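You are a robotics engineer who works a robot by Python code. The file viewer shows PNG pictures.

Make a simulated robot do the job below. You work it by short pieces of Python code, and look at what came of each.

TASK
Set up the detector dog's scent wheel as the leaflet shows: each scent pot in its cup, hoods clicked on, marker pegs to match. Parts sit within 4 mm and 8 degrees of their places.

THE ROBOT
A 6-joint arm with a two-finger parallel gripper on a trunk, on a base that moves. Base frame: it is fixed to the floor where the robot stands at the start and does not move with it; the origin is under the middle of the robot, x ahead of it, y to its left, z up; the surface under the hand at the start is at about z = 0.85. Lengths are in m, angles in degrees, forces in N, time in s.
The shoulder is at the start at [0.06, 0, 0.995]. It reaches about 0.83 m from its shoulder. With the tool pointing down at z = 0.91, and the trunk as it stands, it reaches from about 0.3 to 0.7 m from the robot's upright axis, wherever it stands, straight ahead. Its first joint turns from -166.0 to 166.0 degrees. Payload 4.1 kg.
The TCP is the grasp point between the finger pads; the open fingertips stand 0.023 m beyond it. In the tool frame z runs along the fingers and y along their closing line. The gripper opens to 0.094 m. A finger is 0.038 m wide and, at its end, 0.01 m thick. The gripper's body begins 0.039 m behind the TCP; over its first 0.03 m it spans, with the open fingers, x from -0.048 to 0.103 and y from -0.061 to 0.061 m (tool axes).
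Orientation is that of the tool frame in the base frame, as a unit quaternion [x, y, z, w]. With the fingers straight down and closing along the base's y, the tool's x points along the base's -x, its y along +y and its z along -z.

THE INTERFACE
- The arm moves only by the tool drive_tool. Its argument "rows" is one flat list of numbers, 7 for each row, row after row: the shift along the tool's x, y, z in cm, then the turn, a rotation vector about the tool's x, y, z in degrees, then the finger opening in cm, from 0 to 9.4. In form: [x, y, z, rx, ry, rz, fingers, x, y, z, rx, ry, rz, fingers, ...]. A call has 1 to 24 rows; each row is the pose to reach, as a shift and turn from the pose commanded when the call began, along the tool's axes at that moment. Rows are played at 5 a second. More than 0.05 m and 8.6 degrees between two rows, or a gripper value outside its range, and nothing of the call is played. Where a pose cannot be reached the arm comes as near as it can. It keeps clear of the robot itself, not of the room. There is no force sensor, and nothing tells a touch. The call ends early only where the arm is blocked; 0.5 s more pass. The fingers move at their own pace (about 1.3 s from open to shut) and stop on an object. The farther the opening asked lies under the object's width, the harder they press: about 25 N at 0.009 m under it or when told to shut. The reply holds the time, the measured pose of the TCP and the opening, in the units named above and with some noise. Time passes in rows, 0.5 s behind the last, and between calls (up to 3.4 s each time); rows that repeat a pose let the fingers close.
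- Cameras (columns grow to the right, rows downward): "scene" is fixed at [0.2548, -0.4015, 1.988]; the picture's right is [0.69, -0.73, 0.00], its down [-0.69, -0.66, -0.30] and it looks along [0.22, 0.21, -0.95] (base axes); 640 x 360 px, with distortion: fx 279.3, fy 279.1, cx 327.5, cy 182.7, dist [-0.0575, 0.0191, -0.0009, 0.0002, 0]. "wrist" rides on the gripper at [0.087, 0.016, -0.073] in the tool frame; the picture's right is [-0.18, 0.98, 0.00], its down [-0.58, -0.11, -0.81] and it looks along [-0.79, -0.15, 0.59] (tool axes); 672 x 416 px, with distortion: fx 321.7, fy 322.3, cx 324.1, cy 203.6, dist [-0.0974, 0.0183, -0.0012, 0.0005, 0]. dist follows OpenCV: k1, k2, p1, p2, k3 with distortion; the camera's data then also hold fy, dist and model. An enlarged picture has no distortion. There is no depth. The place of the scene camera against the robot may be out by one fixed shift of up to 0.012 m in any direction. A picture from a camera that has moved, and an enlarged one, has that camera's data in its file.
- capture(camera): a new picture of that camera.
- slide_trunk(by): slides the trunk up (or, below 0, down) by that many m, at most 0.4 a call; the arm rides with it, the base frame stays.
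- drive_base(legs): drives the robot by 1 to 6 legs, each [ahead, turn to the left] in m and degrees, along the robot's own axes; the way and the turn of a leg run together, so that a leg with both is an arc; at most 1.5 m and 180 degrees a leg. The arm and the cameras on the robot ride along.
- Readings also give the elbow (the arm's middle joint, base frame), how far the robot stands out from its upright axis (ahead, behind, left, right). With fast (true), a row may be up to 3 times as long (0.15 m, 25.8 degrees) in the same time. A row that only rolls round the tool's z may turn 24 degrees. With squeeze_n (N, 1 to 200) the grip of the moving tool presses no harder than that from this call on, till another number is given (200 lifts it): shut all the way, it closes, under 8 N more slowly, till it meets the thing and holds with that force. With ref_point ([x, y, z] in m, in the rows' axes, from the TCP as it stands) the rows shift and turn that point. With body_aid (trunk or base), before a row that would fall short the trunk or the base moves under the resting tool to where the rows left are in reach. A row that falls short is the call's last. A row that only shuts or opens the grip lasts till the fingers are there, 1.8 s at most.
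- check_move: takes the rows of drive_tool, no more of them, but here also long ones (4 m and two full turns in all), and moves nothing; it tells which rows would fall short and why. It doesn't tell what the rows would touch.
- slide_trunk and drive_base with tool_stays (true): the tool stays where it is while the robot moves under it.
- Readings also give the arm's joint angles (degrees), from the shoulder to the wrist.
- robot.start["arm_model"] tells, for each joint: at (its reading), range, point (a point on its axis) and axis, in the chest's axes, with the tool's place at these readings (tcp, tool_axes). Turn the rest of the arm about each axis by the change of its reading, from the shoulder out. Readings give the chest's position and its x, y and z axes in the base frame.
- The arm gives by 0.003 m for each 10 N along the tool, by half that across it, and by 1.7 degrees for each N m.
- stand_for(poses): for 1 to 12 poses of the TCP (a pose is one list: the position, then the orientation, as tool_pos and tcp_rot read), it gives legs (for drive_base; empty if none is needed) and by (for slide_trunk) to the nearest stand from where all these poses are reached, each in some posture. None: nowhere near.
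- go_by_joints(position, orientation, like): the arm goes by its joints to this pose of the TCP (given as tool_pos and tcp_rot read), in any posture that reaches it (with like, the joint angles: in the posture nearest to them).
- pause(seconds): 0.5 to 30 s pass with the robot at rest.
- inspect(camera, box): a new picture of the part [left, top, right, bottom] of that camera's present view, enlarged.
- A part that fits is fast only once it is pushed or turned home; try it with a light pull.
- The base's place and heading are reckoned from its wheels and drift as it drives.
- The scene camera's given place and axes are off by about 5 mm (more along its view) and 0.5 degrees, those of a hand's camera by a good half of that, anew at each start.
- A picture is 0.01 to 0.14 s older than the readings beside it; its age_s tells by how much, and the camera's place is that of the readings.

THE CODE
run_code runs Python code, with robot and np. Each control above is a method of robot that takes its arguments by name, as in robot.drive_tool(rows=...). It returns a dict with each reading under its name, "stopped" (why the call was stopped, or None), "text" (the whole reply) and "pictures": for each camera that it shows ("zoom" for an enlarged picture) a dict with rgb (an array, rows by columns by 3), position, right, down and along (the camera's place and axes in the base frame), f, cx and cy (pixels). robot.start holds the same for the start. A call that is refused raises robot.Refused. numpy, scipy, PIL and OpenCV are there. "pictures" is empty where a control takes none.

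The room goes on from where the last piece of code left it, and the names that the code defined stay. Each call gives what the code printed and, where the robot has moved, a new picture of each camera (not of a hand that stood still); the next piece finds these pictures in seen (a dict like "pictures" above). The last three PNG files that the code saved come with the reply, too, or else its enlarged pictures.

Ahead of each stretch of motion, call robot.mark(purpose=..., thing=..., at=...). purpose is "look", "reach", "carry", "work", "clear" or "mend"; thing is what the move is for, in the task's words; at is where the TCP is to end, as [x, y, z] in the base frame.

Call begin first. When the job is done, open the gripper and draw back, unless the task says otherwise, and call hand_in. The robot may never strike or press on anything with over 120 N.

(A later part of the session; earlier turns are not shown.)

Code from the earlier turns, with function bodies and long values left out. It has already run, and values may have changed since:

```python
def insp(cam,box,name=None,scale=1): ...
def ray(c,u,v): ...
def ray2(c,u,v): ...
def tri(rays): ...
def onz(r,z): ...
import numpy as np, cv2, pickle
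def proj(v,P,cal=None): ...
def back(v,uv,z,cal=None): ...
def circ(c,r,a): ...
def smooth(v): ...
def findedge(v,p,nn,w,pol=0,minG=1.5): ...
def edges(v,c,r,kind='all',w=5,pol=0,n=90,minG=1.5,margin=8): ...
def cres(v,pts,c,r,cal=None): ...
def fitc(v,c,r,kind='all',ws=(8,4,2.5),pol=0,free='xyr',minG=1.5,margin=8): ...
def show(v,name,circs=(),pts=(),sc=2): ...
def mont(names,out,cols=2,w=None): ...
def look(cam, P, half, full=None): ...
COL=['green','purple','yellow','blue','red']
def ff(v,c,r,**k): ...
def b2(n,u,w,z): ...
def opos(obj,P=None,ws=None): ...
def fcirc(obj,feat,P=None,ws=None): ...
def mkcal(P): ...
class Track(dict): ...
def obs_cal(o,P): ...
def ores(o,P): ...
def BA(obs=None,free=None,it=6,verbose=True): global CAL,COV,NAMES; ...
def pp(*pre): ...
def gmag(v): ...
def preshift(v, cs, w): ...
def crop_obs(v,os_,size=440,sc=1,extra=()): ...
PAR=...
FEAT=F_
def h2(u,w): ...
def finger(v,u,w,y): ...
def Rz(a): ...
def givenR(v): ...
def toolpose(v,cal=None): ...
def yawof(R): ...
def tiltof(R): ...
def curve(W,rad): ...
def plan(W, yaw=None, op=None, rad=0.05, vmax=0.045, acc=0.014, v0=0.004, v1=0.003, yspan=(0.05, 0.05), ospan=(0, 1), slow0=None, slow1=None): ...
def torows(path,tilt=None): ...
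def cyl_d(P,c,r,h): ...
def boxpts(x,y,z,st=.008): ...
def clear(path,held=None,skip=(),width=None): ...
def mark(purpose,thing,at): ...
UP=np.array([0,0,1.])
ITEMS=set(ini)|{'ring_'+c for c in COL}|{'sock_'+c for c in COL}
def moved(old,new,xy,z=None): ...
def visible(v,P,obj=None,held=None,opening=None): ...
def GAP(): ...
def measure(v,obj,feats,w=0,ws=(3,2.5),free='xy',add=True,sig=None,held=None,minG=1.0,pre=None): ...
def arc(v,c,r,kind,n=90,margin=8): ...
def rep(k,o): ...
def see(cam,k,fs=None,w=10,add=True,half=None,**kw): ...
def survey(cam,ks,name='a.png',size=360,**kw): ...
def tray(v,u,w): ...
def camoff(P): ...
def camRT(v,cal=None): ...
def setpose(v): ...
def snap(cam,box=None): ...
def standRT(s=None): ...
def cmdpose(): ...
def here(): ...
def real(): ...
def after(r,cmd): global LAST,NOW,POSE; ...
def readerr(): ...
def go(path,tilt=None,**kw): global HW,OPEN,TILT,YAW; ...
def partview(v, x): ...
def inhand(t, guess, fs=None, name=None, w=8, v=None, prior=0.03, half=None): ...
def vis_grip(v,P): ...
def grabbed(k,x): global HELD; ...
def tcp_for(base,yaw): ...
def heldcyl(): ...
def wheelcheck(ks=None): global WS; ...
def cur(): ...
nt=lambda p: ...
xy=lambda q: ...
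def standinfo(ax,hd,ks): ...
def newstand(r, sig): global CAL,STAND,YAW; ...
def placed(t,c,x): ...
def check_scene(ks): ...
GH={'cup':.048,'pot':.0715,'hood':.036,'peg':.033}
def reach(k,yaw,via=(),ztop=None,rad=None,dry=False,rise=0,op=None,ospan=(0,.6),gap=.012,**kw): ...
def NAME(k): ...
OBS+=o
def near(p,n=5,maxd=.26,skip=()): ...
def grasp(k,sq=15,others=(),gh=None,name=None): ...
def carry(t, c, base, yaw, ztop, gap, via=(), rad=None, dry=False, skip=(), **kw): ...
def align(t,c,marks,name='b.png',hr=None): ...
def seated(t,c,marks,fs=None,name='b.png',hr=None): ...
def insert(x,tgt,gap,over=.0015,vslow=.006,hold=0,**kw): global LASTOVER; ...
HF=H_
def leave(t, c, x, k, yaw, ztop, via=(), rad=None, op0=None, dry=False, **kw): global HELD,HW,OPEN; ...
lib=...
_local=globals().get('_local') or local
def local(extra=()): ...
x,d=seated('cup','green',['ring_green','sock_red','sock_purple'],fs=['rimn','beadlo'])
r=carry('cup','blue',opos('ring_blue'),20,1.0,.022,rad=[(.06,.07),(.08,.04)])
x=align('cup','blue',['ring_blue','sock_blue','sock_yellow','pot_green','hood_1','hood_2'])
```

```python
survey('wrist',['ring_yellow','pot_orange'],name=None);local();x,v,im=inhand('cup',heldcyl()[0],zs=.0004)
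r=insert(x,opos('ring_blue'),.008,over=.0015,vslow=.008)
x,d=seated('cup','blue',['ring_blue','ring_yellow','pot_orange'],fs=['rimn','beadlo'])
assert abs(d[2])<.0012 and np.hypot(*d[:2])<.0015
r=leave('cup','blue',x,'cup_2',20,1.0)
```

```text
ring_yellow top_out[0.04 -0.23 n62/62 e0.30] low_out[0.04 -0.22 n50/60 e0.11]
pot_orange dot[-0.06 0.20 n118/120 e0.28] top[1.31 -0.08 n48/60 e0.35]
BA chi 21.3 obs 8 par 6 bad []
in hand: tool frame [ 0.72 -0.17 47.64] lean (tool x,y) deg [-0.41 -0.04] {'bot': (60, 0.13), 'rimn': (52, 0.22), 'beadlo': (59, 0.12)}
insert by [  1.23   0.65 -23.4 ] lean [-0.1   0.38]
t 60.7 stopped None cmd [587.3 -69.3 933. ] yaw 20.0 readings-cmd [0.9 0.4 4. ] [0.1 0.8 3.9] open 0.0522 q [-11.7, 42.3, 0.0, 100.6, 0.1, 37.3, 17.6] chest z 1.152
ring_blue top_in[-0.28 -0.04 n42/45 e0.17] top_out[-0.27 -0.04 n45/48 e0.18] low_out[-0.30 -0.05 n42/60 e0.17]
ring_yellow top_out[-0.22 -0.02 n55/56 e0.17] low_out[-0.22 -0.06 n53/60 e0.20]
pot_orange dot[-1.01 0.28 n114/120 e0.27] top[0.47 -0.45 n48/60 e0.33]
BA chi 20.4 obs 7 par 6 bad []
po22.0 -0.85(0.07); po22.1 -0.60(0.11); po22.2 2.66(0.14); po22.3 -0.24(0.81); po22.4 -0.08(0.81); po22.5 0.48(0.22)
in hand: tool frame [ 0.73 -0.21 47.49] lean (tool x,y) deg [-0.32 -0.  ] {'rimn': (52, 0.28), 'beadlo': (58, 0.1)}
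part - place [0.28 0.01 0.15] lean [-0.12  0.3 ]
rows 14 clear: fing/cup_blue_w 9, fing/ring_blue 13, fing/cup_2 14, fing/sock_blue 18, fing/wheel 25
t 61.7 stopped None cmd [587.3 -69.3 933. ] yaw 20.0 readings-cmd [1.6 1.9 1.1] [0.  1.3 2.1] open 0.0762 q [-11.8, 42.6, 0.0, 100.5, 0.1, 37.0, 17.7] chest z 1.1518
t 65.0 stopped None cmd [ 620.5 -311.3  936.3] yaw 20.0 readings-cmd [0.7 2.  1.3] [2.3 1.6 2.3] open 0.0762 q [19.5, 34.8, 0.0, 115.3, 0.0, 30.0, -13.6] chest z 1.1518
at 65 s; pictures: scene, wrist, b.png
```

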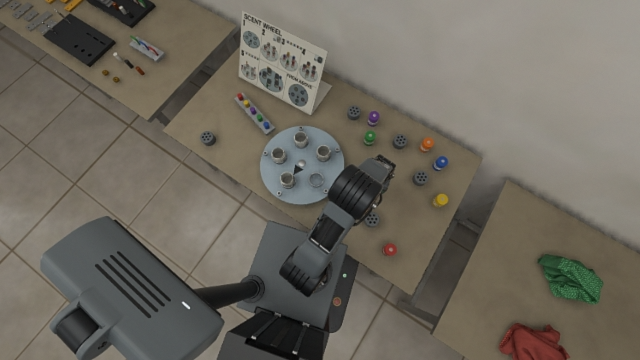

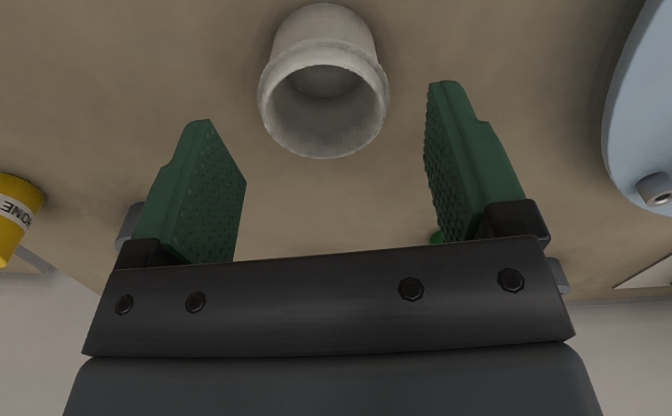

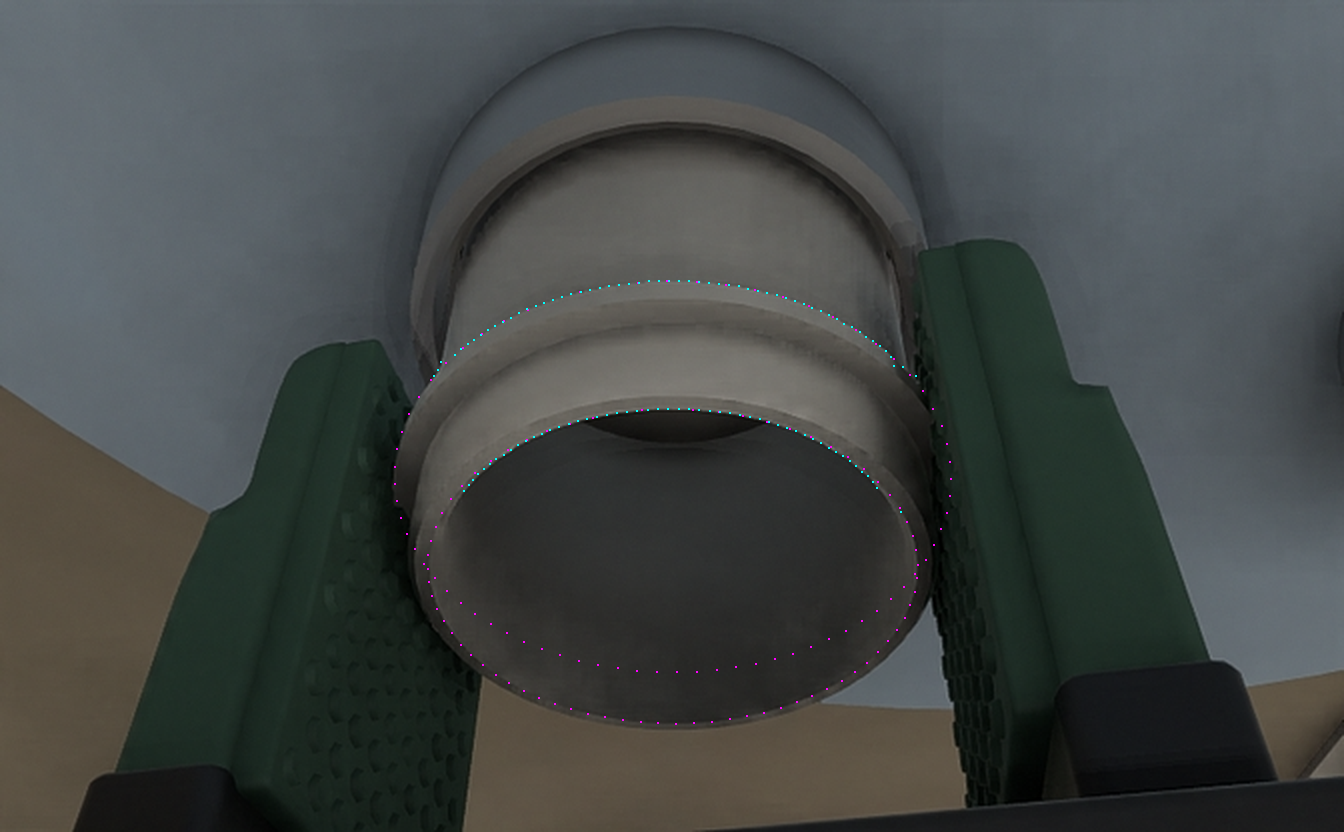

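```python
r,x=grasp('cup_2',others=['sock_blue'])
assert .050<r['opening']<.058
r=carry('cup','red',opos('ring_red'),20,.995,.022,rad=[(.06,.07),(.08,.035)])
x=align('cup','red',['ring_red','sock_red','sock_blue','ring_blue','ring_purple','ring_yellow','ring_green'])
print('cup - ring',(x[:3]-opos('ring_red'))*1000,'lean',np.degrees(x[3:]))
```

```text
cup_2 bot[-0.32 -0.45 n60/60 e0.14] rimo[-0.46 -0.46 n60/60 e0.09] rimn[0.17 -0.41 n35/60 e0.45]
sock_blue top_in[-0.26 -1.18 n114/120 e0.26] top_out[-0.29 -1.17 n100/103 e0.38] low_out[-0.18 -0.99 n52/60 e0.09]
BA chi 5.2 obs 5 par 6 bad []
tracking [0.17 0.38 0.25]
rows 4 clear: fing/cup_2 9, body/cup_2 37, body/hood_4 51, fing/hood_4 73, fing/wheel 75
t 67.3 stopped None cmd [ 620.4 -311.7  899.9] yaw 20.0 readings-cmd [1.6 1.2 2.1] [2.1 0.8 2.7] open 0.0552 q [19.7, 40.5, 0.0, 114.2, 0.1, 25.4, -13.8] chest z 1.1518
in hand: tool frame [-0.12 -0.17 47.94] lean (tool x,y) deg [-0.37 -0.05] {'bot': (60, 0.08), 'rimn': (52, 0.19), 'beadlo': (58, 0.12)}
rows 13 clear: held/ring_red 8, held/wheel 22, held/sock_red 26, fing/ring_red 33, fing/sock_red 35
t 70.3 stopped None cmd [ 484.2 -125.1  958. ] yaw 20.0 readings-cmd [-0.7  0.9  1. ] [0.1 0.4 0.5] open 0.0551 q [-14.8, 25.6, 0.0, 127.4, 0.2, 27.2, 20.7] chest z 1.1518
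wheel turn deg [('purple', 0.01), ('yellow', -0.01), ('blue', -0.01)]
ring_red top_in[1.62 1.36 n28/53 e0.49] top_out[0.90 0.80 n59/60 e0.21] low_out[0.87 0.78 n49/60 e0.16]
sock_red top_in[0.88 0.84 n117/120 e0.15] top_out[0.87 0.84 n120/120 e0.16] low_out[0.91 0.64 n32/60 e0.59]
sock_blue top_out[0.63 0.73 n19/19 e0.15] low_out[0.68 0.74 n53/55 e0.23]
ring_purple top_in[0.96 0.97 n20/20 e0.15] top_out[1.01 0.97 n33/34 e0.17] low_out[1.08 0.94 n26/31 e0.16]
BA chi 78.4 obs 11 par 6 bad [('ring_red', 'top_in', 'w', 26, np.float64(9.9)), ('sock_red', 'low_out', 'w', 26, np.float64(3.3))]
BA chi 37.2 obs 10 par 6 bad [('sock_red', 'low_out', 'w', 26, np.float64(3.3))]
po26.0 -1.02(0.03); po26.1 -0.75(0.10); po26.2 -0.09(0.06); po26.3 -0.44(0.45); po26.4 -1.02(0.17); po26.5 0.15(0.24)
in hand: tool frame [-0.04 -0.2  47.87] lean (tool x,y) deg [-0.43 -0.02] {'bot': (60, 0.15), 'rimn': (53, 0.23), 'beadlo': (59, 0.11)}
cup - ring [-0.9632 -0.8471 22.0584] lean [-0.1507  0.3567]
at 70 s; pictures: scene, wrist, a.png, b.png
```

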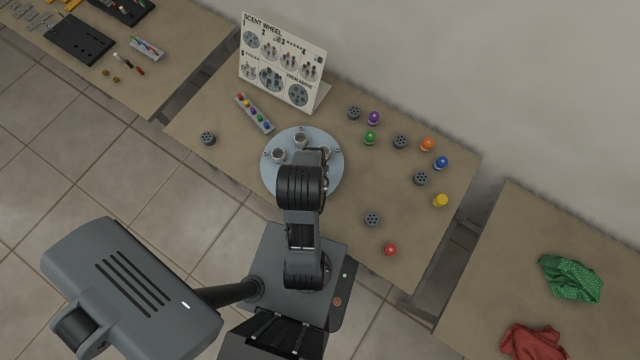

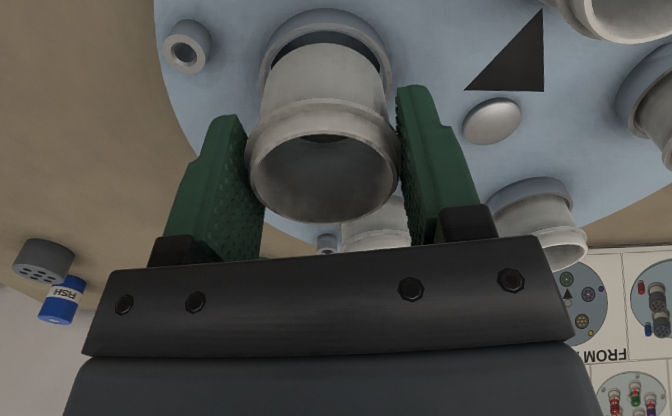

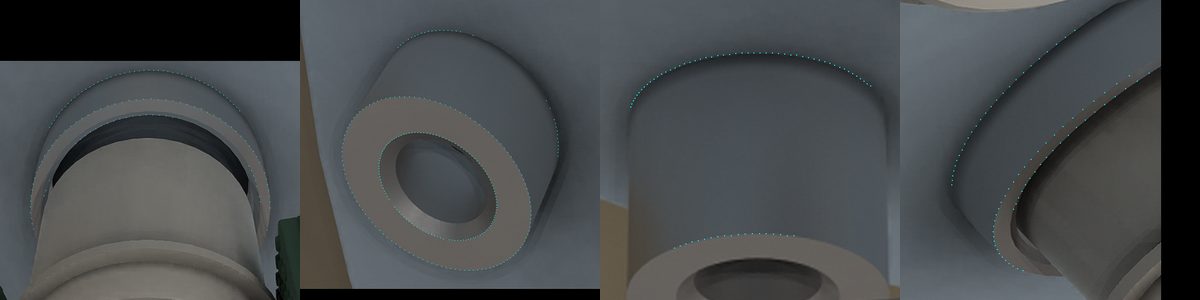

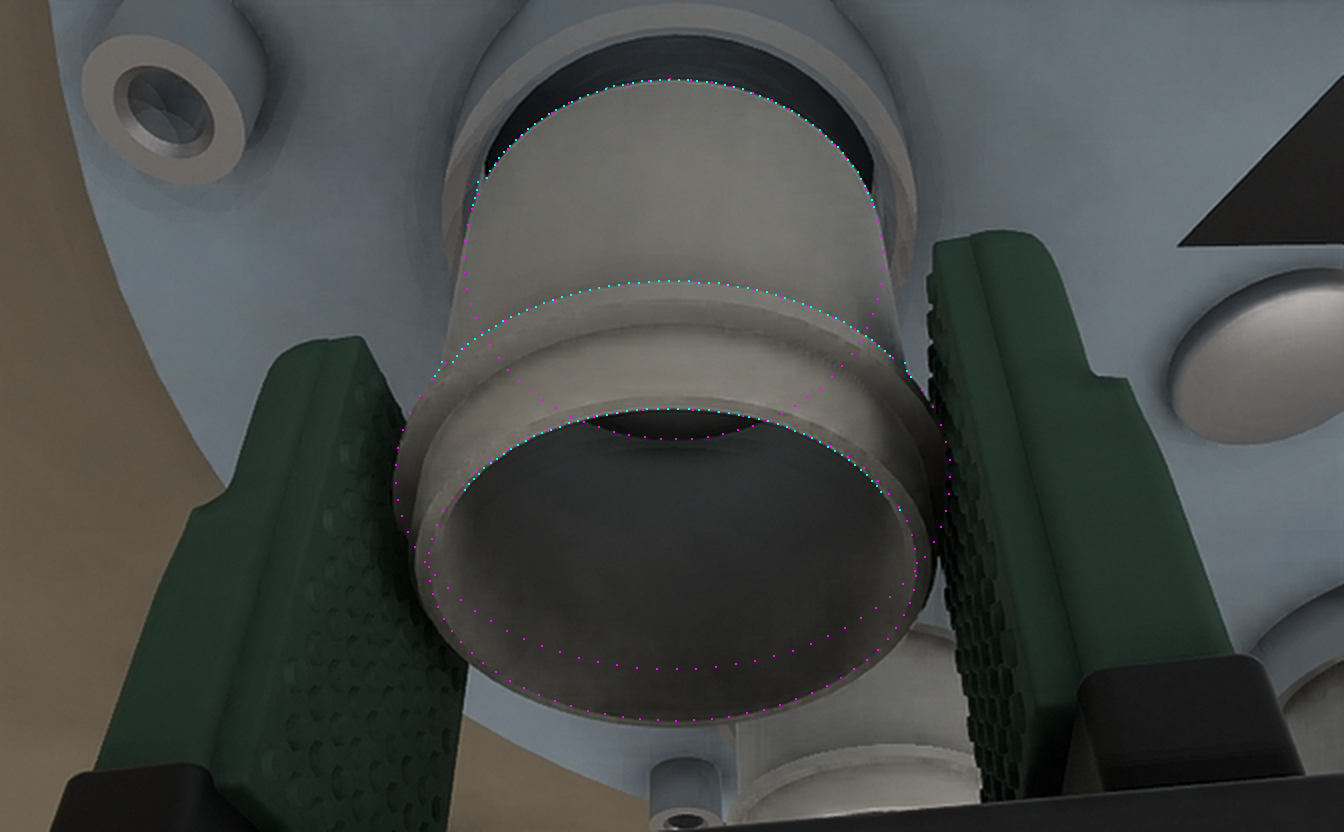

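```python
GH['pot']=.0705
r=insert(x,opos('ring_red'),.008,over=.0015,vslow=.008)
x,d=seated('cup','red',['ring_red','sock_red','ring_purple'],fs=['rimn','beadlo'])
assert abs(d[2])<.0012 and np.hypot(*d[:2])<.0015
r=leave('cup','red',x,'pot_red',5,1.0,via=[np.array([.555,-.33,1.0])],rad=[(.045,.07),.12,(.08,.04)])
```

```text
insert by [  0.96   0.85 -22.06] lean [-0.15  0.36]
t 71.4 stopped None cmd [ 485.1 -124.3  934.4] yaw 20.0 readings-cmd [1.3 1.7 2.8] [0.8 1.7 3.5] open 0.0551 q [-14.9, 29.6, 0.0, 126.5, 0.2, 24.0, 20.7] chest z 1.1519
ring_red top_in[-0.53 -0.74 n45/49 e0.28] top_out[-0.51 -0.73 n49/50 e0.29] low_out[-0.51 -0.78 n44/60 e0.14]
sock_red top_in[-0.64 -0.46 n119/120 e0.24] top_out[-0.63 -0.43 n114/120 e0.49] low_out[-0.57 -0.50 n32/60 e0.11]
BA chi 4.8 obs 6 par 6 bad []
po27.0 -0.73(0.17); po27.1 -0.08(0.24); po27.2 1.96(0.15); po27.3 -0.24(1.68); po27.4 -0.81(1.45); po27.5 0.30(0.86)
in hand: tool frame [ 0.02 -0.15 47.62] lean (tool x,y) deg [-0.32 -0.06] {'rimn': (53, 0.17), 'beadlo': (57, 0.13)}
part - place [0.19 0.74 0.79] lean [-0.07  0.28]
rows 16 clear: fing/cup_red_w 8, fing/sock_red 14, fing/ring_red 15, fing/pot_red 15, fing/cup_green_w 27
t 72.5 stopped None cmd [ 485.1 -124.3  934.4] yaw 20.0 readings-cmd [1.1 2.1 1.9] [1.2 1.6 2. ] open 0.076 q [-14.9, 29.7, 0.0, 126.5, 0.1, 23.9, 20.8] chest z 1.1518
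t 76.1 stopped None cmd [ 476.  -526.3  950.6] yaw 5.0 readings-cmd [1.9 0.6 2.7] [1.7 1.7 2.9] open 0.0651 q [59.1, 22.1, 0.0, 136.1, -0.8, 21.8, -37.5] chest z 1.1518
at 76 s; pictures: scene, wrist, b.png
```

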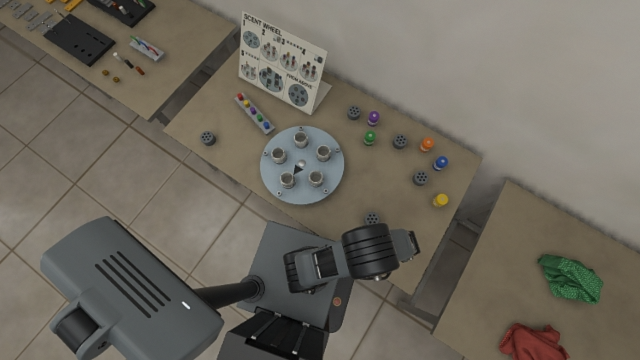

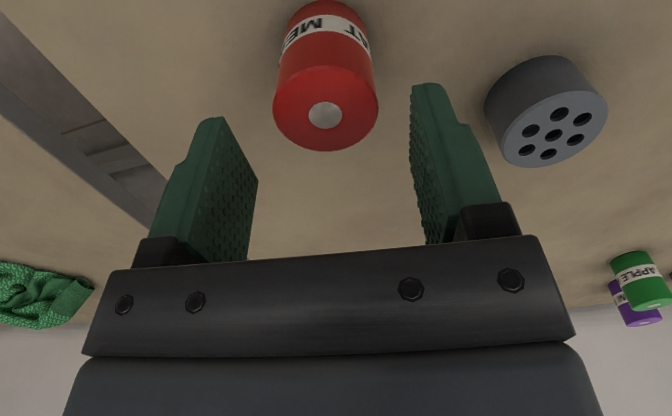

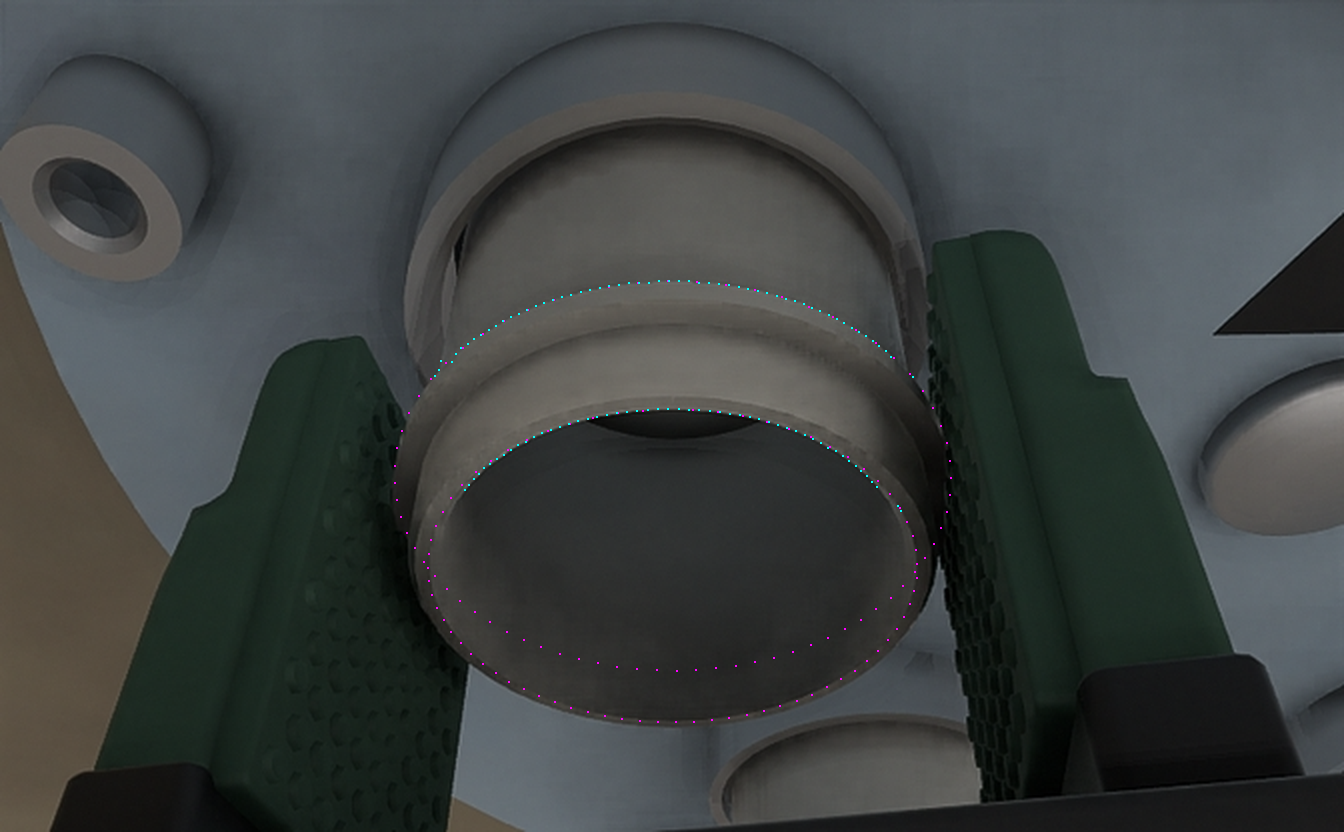

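```python
def cupscene():
    ims=[]
    for c in COL:
        k='cup_%s_w'%c
        if k not in ITEMS: continue
        PAR[k+'.z']=PAR['W.z']
        v=look('scene',opos(k)+UP*.03,.05);o=measure(v,k,['rim','rimo'],w=6,add=False)
        if len(o)==2:
            d=np.mean([q['d'] for q in o],0);PAR[k+'.x']+=d[0];PAR[k+'.y']+=d[1]
        print(c,'off ring',np.round((opos(k)-opos('ring_'+c))*1000,2),len(o));ims.append(crop_obs(v,o,300))
    mont(ims,'c.png',5)
BA(it=2);wheelcheck();cupscene()
HF['pot']=['dot','top','bot']
r,x=grasp('pot_red',others=['hood_4'],name='b.png')
```

```text
BA chi 619.2 obs 290 par 221 bad [('sock_red', 'low_out', 'w', 26, np.float64(3.3))]
wheel turn deg [('green', 0.03), ('purple', 0.01), ('yellow', -0.01), ('blue', -0.01), ('red', -0.0)]
green off ring [0.48 0.47 0.  ] 2
purple off ring [0.13 0.71 0.  ] 2
yellow off ring [ 0.37 -0.18  0.  ] 2
blue off ring [0.47 0.24 0.  ] 2
red off ring [0.36 0.99 0.  ] 2
pot_red dot[-0.96 0.27 n120/120 e0.28] top[-1.67 0.39 n60/60 e0.39]
hood_4 hole[-0.39 -0.22 n120/120 e0.09] sh[-0.26 -0.29 n47/48 e0.13] bot[-0.23 0.00 n55/55 e0.15]
BA chi 18.4 obs 5 par 6 bad []
tracking [ 0.28 -0.09  0.95]
rows 4 clear: fing/pot_red 9, body/pot_red 44, fing/hood_4 59, body/hood_4 80
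t 78.7 stopped None cmd [ 475.4 -526.4  921.7] yaw 5.0 readings-cmd [1.5 1.3 3.2] [1.8 1.5 4.1] open 0.0434 q [59.0, 27.8, 0.0, 135.3, -1.0, 16.9, -37.2] chest z 1.1518
in hand: tool frame [ 0.13 -0.01 70.96] lean (tool x,y) deg [-0.3  -0.33] {'dot': (120, 0.14), 'top': (43, 0.33), 'bot': (60, 0.11)}
at 79 s; pictures: scene, wrist, c.png, b.png
```

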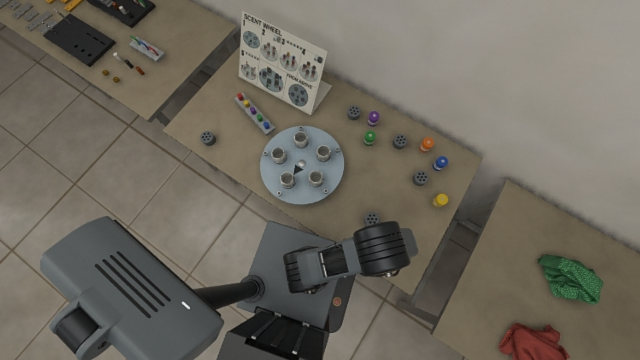

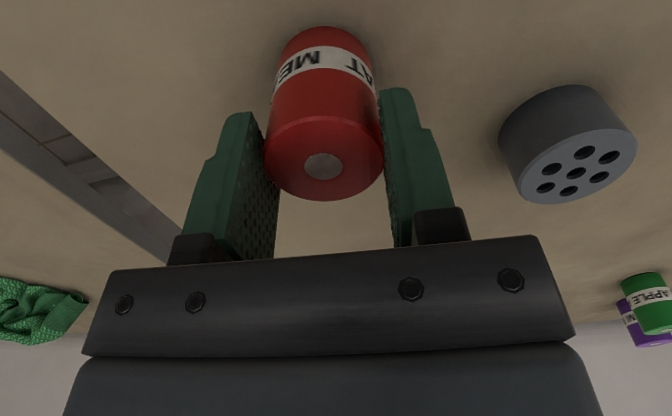

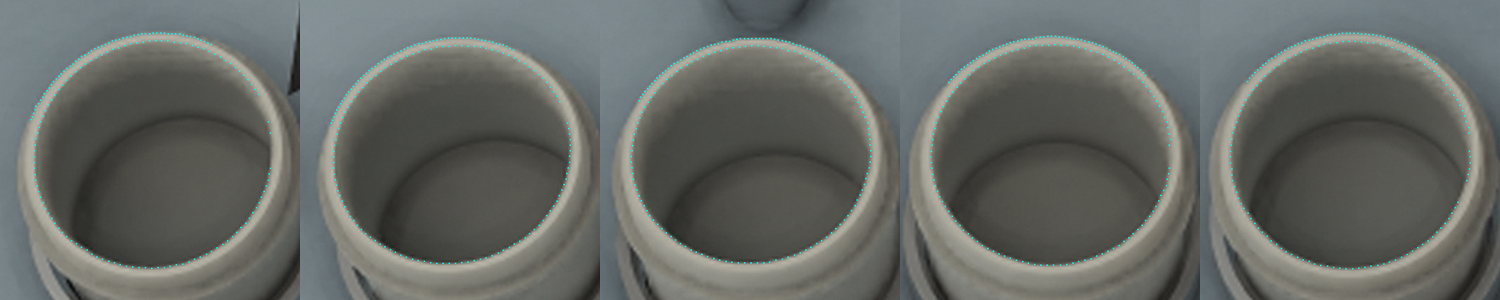

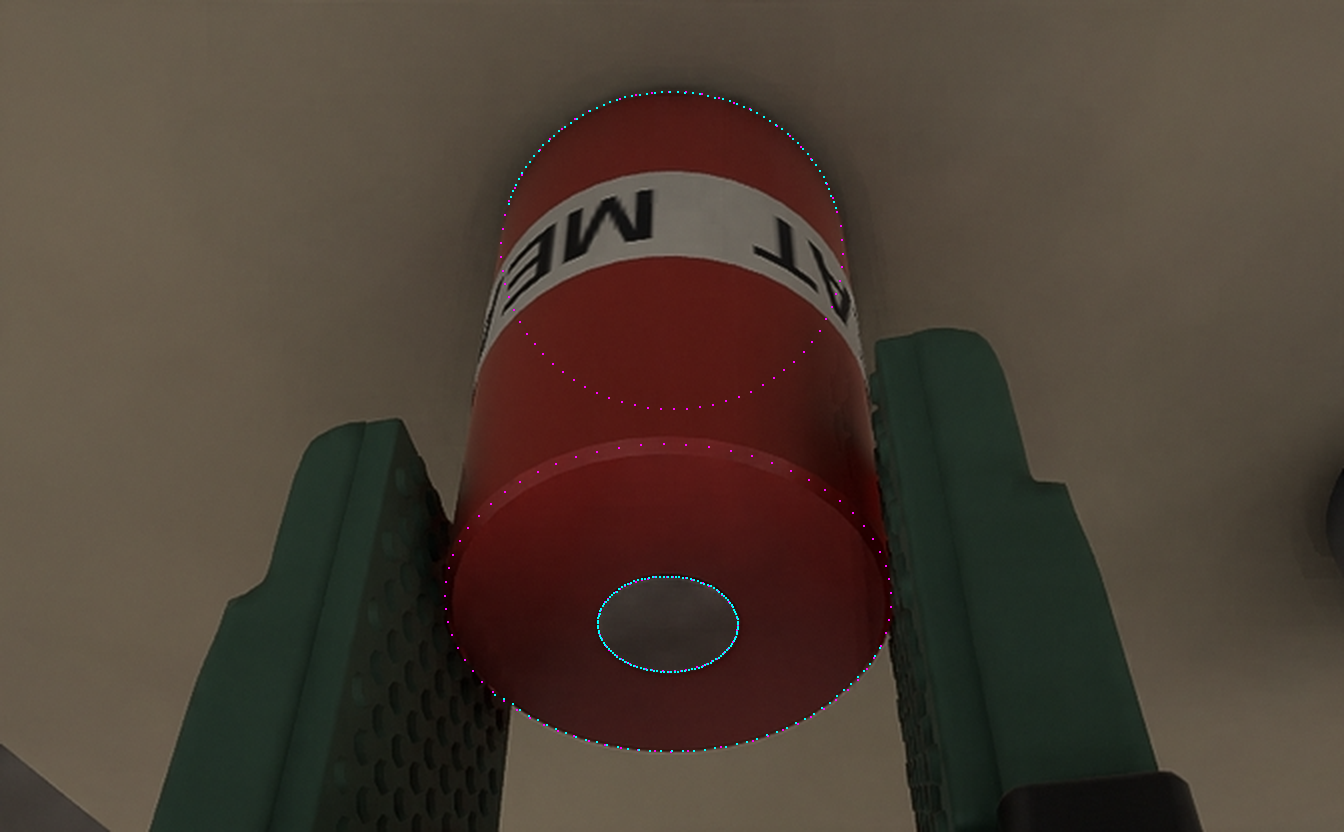

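```python
x,v,im=inhand('pot',opos('pot_red'),fs=['dot','bot'],zs=.0002)
pv=partview(v,x)
for nm,z0 in(('lab1',.017),('lab2',.034)):
    best=None
    for z in np.arange(z0-.005,z0+.005,.001):
        xx,p_,e=fitc(pv,np.array([0,0,z]),.0224,(-60,60),(3,2.5),1 if nm=='lab2' else -1,'z',minG=5)
        if len(p_)>30 and (best is None or len(p_)>best[1]): best=(xx,len(p_),e)
    xx,p_,e=fitc(pv,best[0][:3],.0224,(-65,65),(3,2.5),0,'zr',minG=3);print(nm,xx*1000,len(p_),e)
    PAR['pot.%s.h'%nm]=xx[2];PAR['pot.%s.r'%nm]=xx[3];FEAT['pot'][nm]=('pot.%s.h'%nm,'pot.%s.r'%nm,(-62,62),1 if nm=='lab2' else -1)
HF['pot']=['dot','bot','lab1','lab2']
x,v,im=inhand('pot',opos('pot_red'),zs=.0002);grabbed('pot_red',x)
pp('pot.','cup.')
FLOOR=.003
r=carry('pot','red',opos('cup_red_w')+UP*FLOOR,5,1.055,.05-FLOOR+.007,via=[np.array([.555,-.33,1.055])],rad=[(.10,.07),.12,(.08,.035)])
```

```text
in hand: tool frame [ 0.24  0.01 70.61] lean (tool x,y) deg [-0.08 -0.29] {'dot': (120, 0.07), 'bot': (60, 0.11)}
lab1 [ 0.      0.     20.0711 22.3372] 45 0.11920271424645106
lab2 [ 0.      0.     35.9691 22.2617] 43 0.11602901854774446
in hand: tool frame [ 0.23  0.03 70.62] lean (tool x,y) deg [-0.08 -0.31] {'dot': (120, 0.08), 'bot': (60, 0.1), 'lab1': (60, 0.05), 'lab2': (60, 0.06)}
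cup.beadlo.h 39.30(0.00); cup.beadlo.r 28.47(0.00); cup.h 49.93(0.00); cup.hb 1.01(0.00); cup.ho 49.66(0.00); cup.ri 23.55(0.00); cup.rimn.h 49.83(0.00); cup.rimn.r 23.83(0.00); cup.rimo2.h 49.83(0.00); cup.rimo2.r 24.83(0.00); cup.ro 25.82(0.00); cup.rro 25.39(0.00); pot.h 63.53(0.00); pot.hb 1.88(0.00); pot.hd 64.22(0.00); pot.lab1.h 20.07(0.00); pot.lab1.r 22.34(0.00); pot.lab2.h 35.97(0.00); pot.lab2.r 22.26(0.00); pot.rd 6.92(0.00); pot.ro 22.03(0.00); pot.rt 21.89(0.00)
rows 17 clear: held/cup_red_w 7, held/ring_red 43, held/sock_red 54, fing/cup_red_w 54, held/wheel 57
t 82.5 stopped None cmd [ 484.8 -124.4 1015.7] yaw 5.0 readings-cmd [-0.5  1.7  2.1] [0.5 1.7 2.5] open 0.0434 q [-15.1, 16.7, 0.0, 126.4, -0.2, 37.2, 36.1] chest z 1.1518
at 83 s; pictures: scene, wrist, 363_zoom.png, 364_zoom.png
```

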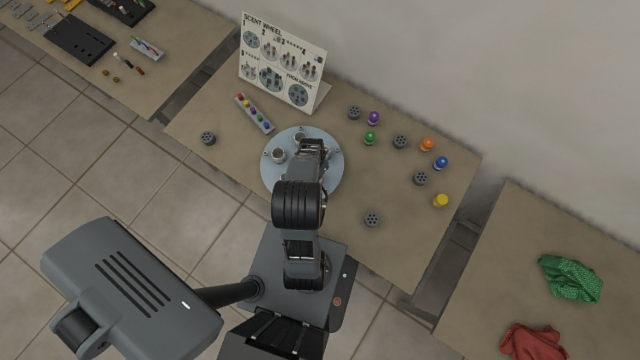

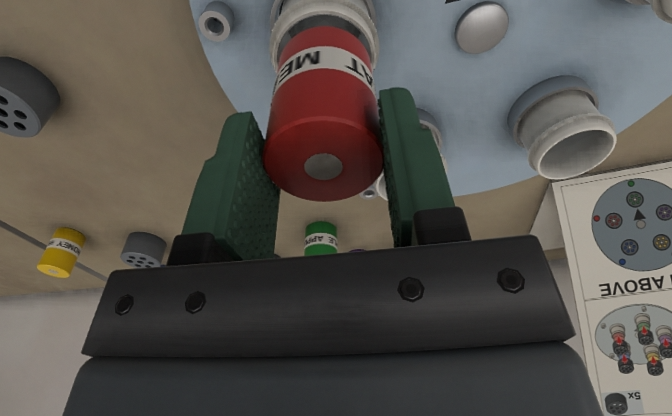

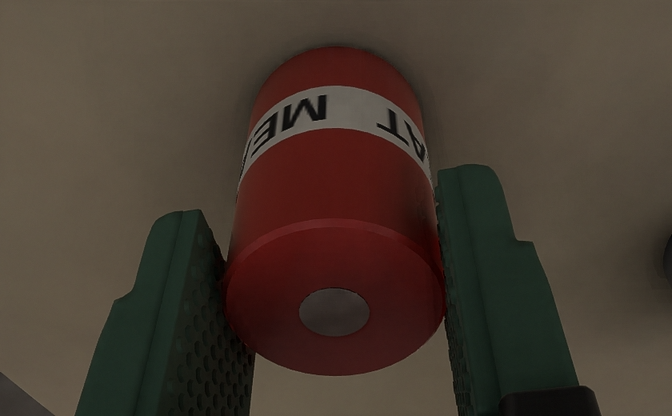

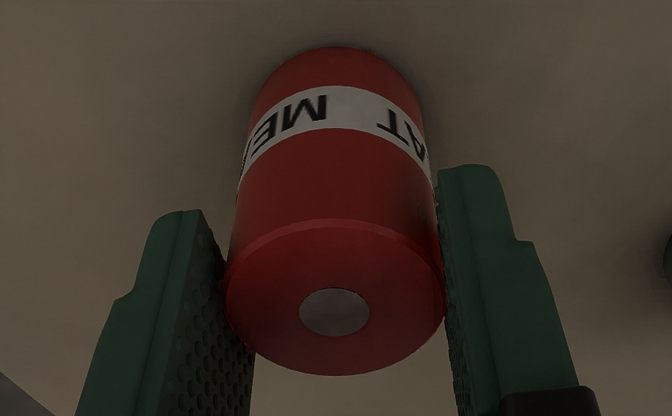

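```python
x=align('pot','red',['sock_red','ring_yellow','ring_red','hood_4','pot_yellow','hood_3'],name=None,hr=.0222)
k='cup_red_w';c=opos(k)
v=look('wrist',c+UP*.052,.036)
pts=[]
for z,r_,kind in[(.0491,.023,(-65,65)),(.0499,.0238,(-65,65))]:
    xx,p_,e=fitc(v,c+UP*z,r_,kind,(4,3,2.5),0,'xy');print(z,r_,(xx[:3]-c-UP*z)*1000,len(p_),e);pts.append(p_)
    xx,p_,e=fitc(v,c+UP*z,r_,kind,(4,3,2.5),0,'xyr');print(z,r_,(xx[:3]-c-UP*z)*1000,xx[3],len(p_),e)
show(v,'a.png',[np.r_[c+UP*.0499,.025],np.r_[c+UP*.0499,.0238],np.r_[c+UP*.0419,.0286]],pts[:1])
print('pot - cup',(x[:3]-c)*1000,'lean',np.degrees(x[3:]))
```

```text
wheel turn deg [('purple', 0.01), ('yellow', -0.01), ('blue', -0.01)]
sock_red top_in[-0.09 0.56 n113/120 e0.56] top_out[-0.07 0.54 n68/120 e0.44] low_out[0.06 0.32 n35/60 e0.40]
ring_yellow top_out[1.00 -0.43 n64/64 e0.27] low_out[1.00 -0.39 n56/60 e0.19]
ring_red top_out[0.42 0.21 n11/16 e0.49]
hood_4 hole[-1.89 3.39 n120/120 e0.28] sh[-1.68 2.83 n51/54 e0.34] bot[-1.50 2.58 n55/60 e0.38]
BA chi 48.0 obs 9 par 6 bad [('sock_red', 'low_out', 'w', 31, np.float64(5.5))]
BA chi 9.7 obs 8 par 6 bad []
po31.0 -1.02(0.11); po31.1 0.53(0.04); po31.2 0.71(0.09); po31.3 -5.02(0.14); po31.4 -2.00(0.64); po31.5 3.53(0.12)
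in hand: tool frame [ 0.08  0.02 70.65] lean (tool x,y) deg [-0.04 -0.3 ] {'dot': (120, 0.08), 'bot': (60, 0.1), 'lab1': (60, 0.05), 'lab2': (60, 0.08)}
0.0491 0.023 [ 0.0848 -0.262   0.    ] 37 0.20080844371332748
0.0491 0.023 [-0.0776 -0.2462  0.    ] 0.022857584673909092 38 0.18046902969027775
0.0499 0.0238 [ 0.574  -0.0923 -0.    ] 30 0.4557886678551416
0.0499 0.0238 [ 0.4149 -0.0014 -0.    ] 0.023658826214687238 29 0.3614910907404517
pot - cup [-0.5422  0.1209 57.892 ] lean [ 0.0059 -0.0439]
at 83 s; pictures: a.png
```

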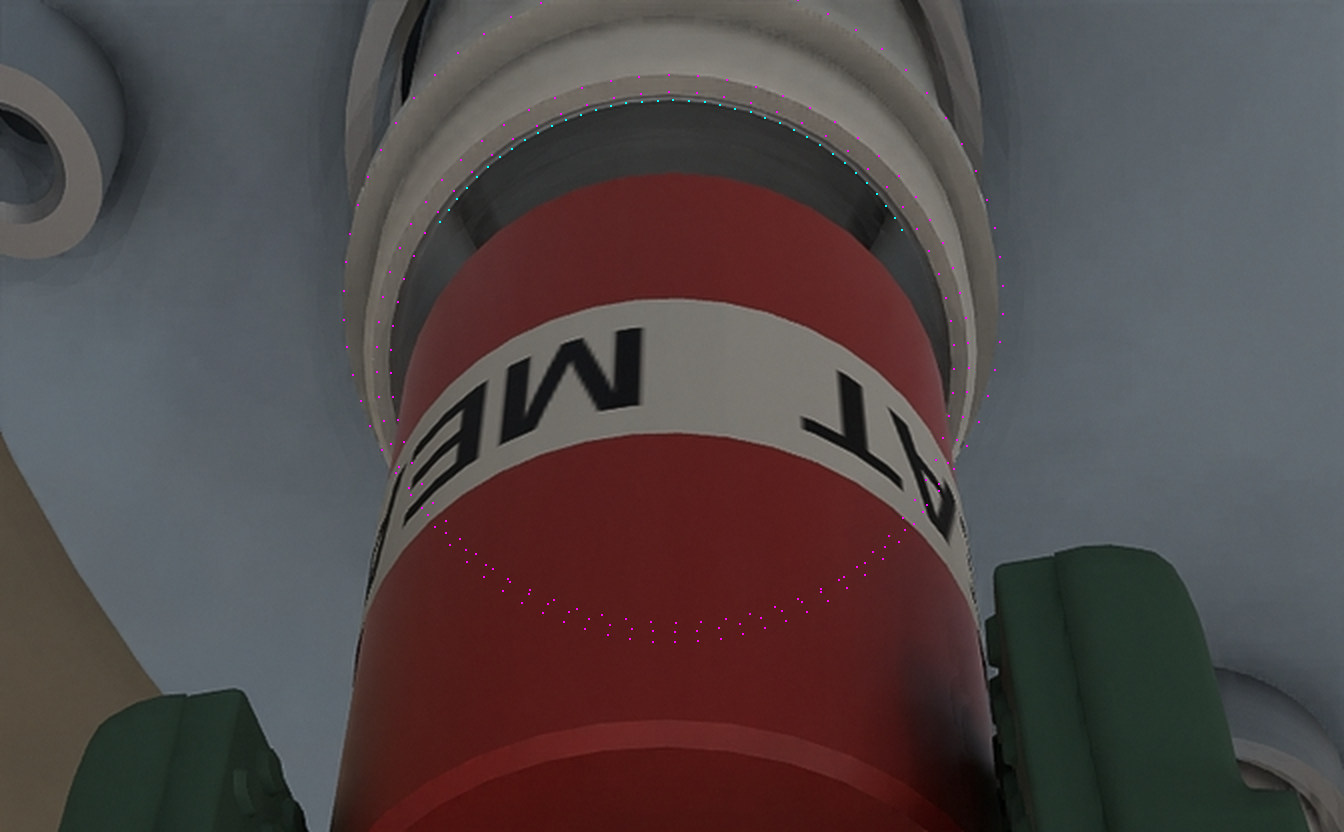

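```python
lib=r'''
def cuprim(c,name=None):
    k='cup_%s_w'%c;cc=opos(k);v=look('wrist',cc+UP*.052,.036)
    xx,p_,e=fitc(v,cc+UP*.0491,.0229,(-65,65),(9,5,3,2.5),1,'xy',minG=2)
    x2,p2,e2=fitc(v,xx[:3],.0229,(-65,65),(2.5,),1,'xyr',minG=2)
    print('cup bore moved',np.round((xx[:2]-cc[:2])*1000,2),len(p_),round(float(e),2),'free r',round(float(x2[3]*1000),2))
    assert len(p_)>25 and e<.5
    PAR[k+'.x'],PAR[k+'.y']=xx[:2]
    if name: show(v,name,[np.r_[opos(k)+UP*.0499,.025],np.r_[opos(k)+UP*.0419,.0286]],[p_])
def insert2(x,tgt,gap,over=.0015,v=.012,**kw):
    global LASTOVER
    LASTOVER=over
    p,y,R=here();d=tgt-x[:3];end=p+d-UP*over;print('insert by',np.round(d*1000,2),'lean',np.round(np.degrees(x[3:]),2))
    assert np.hypot(*d[:2])<.005
    mid=np.r_[end[:2],p[2]-gap*.5]
    path=plan([mid,end],rad=gap*.25,vmax=v,acc=.004,v0=.003,v1=.002,slow0=(gap+.005,.005))
    return go(path,**kw)
'''
open('lib12.py','w').write(lib);exec(lib)
cuprim('red')
r=insert2(x,opos('cup_red_w')+UP*FLOOR,.007)
x,d=seated('pot','red',['ring_red','sock_red','ring_yellow','hood_4'],fs=['dot','top'],hr=.0222)
```

```text
cup bore moved [-0.03 -0.25] 39 0.18 free r 22.8
insert by [  0.52  -0.37 -54.89] lean [ 0.01 -0.04]
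t 84.3 stopped None cmd [ 485.3 -124.8  959.3] yaw 5.0 readings-cmd [2.8 1.  5.1] [1.9 0.5 5.2] open 0.0434 q [-14.7, 25.3, 0.0, 126.6, -0.2, 28.4, 35.8] chest z 1.152
ring_red top_out[-1.97 0.83 n47/56 e0.38]
ring_yellow top_in[-2.61 -0.11 n20/20 e0.07] top_out[-2.53 -0.00 n52/64 e0.36] low_out[-2.47 0.05 n59/60 e0.29]
hood_4 sh[-2.58 2.64 n29/31 e0.11] bot[-2.30 2.25 n43/45 e0.16]
BA chi 2.1 obs 6 par 6 bad []
po32.0 0.52(0.15); po32.1 -0.16(0.08); po32.2 2.99(0.18); po32.3 -5.63(0.22); po32.4 -3.04(1.28); po32.5 3.27(0.22)
in hand: tool frame [ 0.34 -0.14 70.8 ] lean (tool x,y) deg [-0.38 -0.19] {'dot': (120, 0.19), 'top': (44, 0.25)}
part - place [ 1.77 -0.23  3.73] lean [-0.17  0.22]
at 84 s; pictures: scene, wrist, b.png
```

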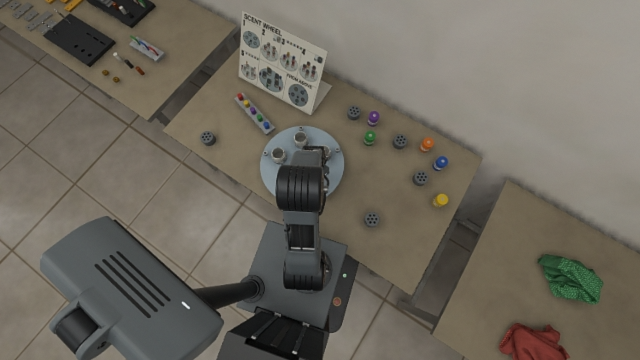

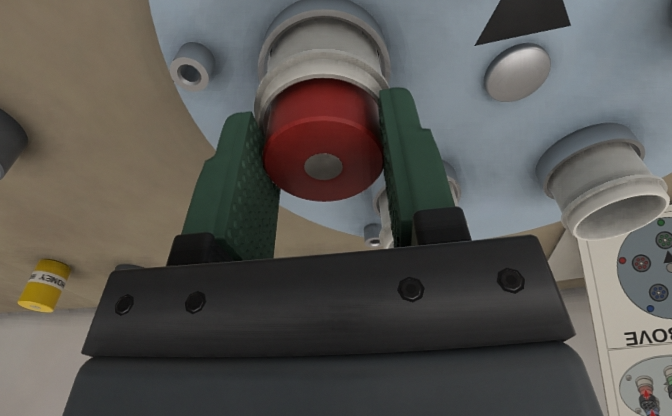

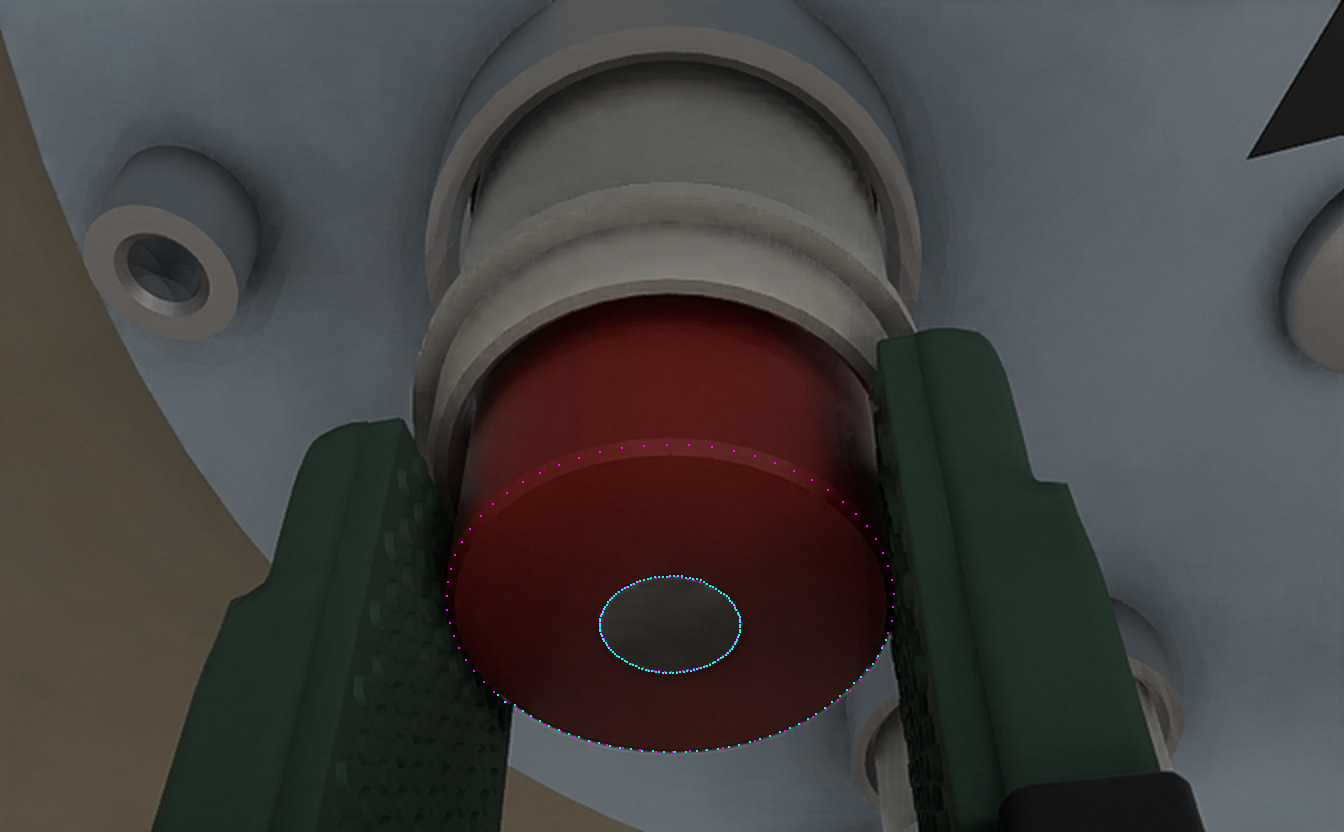

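```python
wheelcheck()
FLOOR=.0036
x[:2]=opos('cup_red_w')[:2]
r=leave('pot','red',x,'pot_yellow',0,1.02)
wheelcheck()
v=look('scene',opos('ring_red')+UP*.03,.06);show(v,'a.png',[np.r_[fcirc('pot_red_w','dot')]])
```

```text
wheel turn deg [('purple', 0.01), ('yellow', -0.01), ('blue', -0.01)]
rows 18 clear: fing/cup_red_w 3, fing/pot_red_w 9, fing/pot_yellow 15, fing/ring_red 38, fing/sock_red 39
t 85.3 stopped None cmd [ 485.3 -124.8  959.3] yaw 5.0 readings-cmd [1.9 1.7 2.1] [2.2 3.1 1.7] open 0.0646 q [-14.7, 25.7, 0.0, 126.6, -0.3, 28.0, 35.8] chest z 1.1517
t 89.3 stopped None cmd [ 768.5 -551.4  950.6] yaw 0.0 readings-cmd [1.9 2.7 2.6] [1.4 1.6 1.4] open 0.0646 q [45.4, 58.7, 0.0, 64.8, 0.0, 56.8, -19.2] chest z 1.1518
wheel turn deg [('green', 0.03), ('purple', 0.01), ('yellow', -0.01), ('blue', -0.01), ('red', -0.0)]
at 89 s; pictures: scene, wrist, a.png
```

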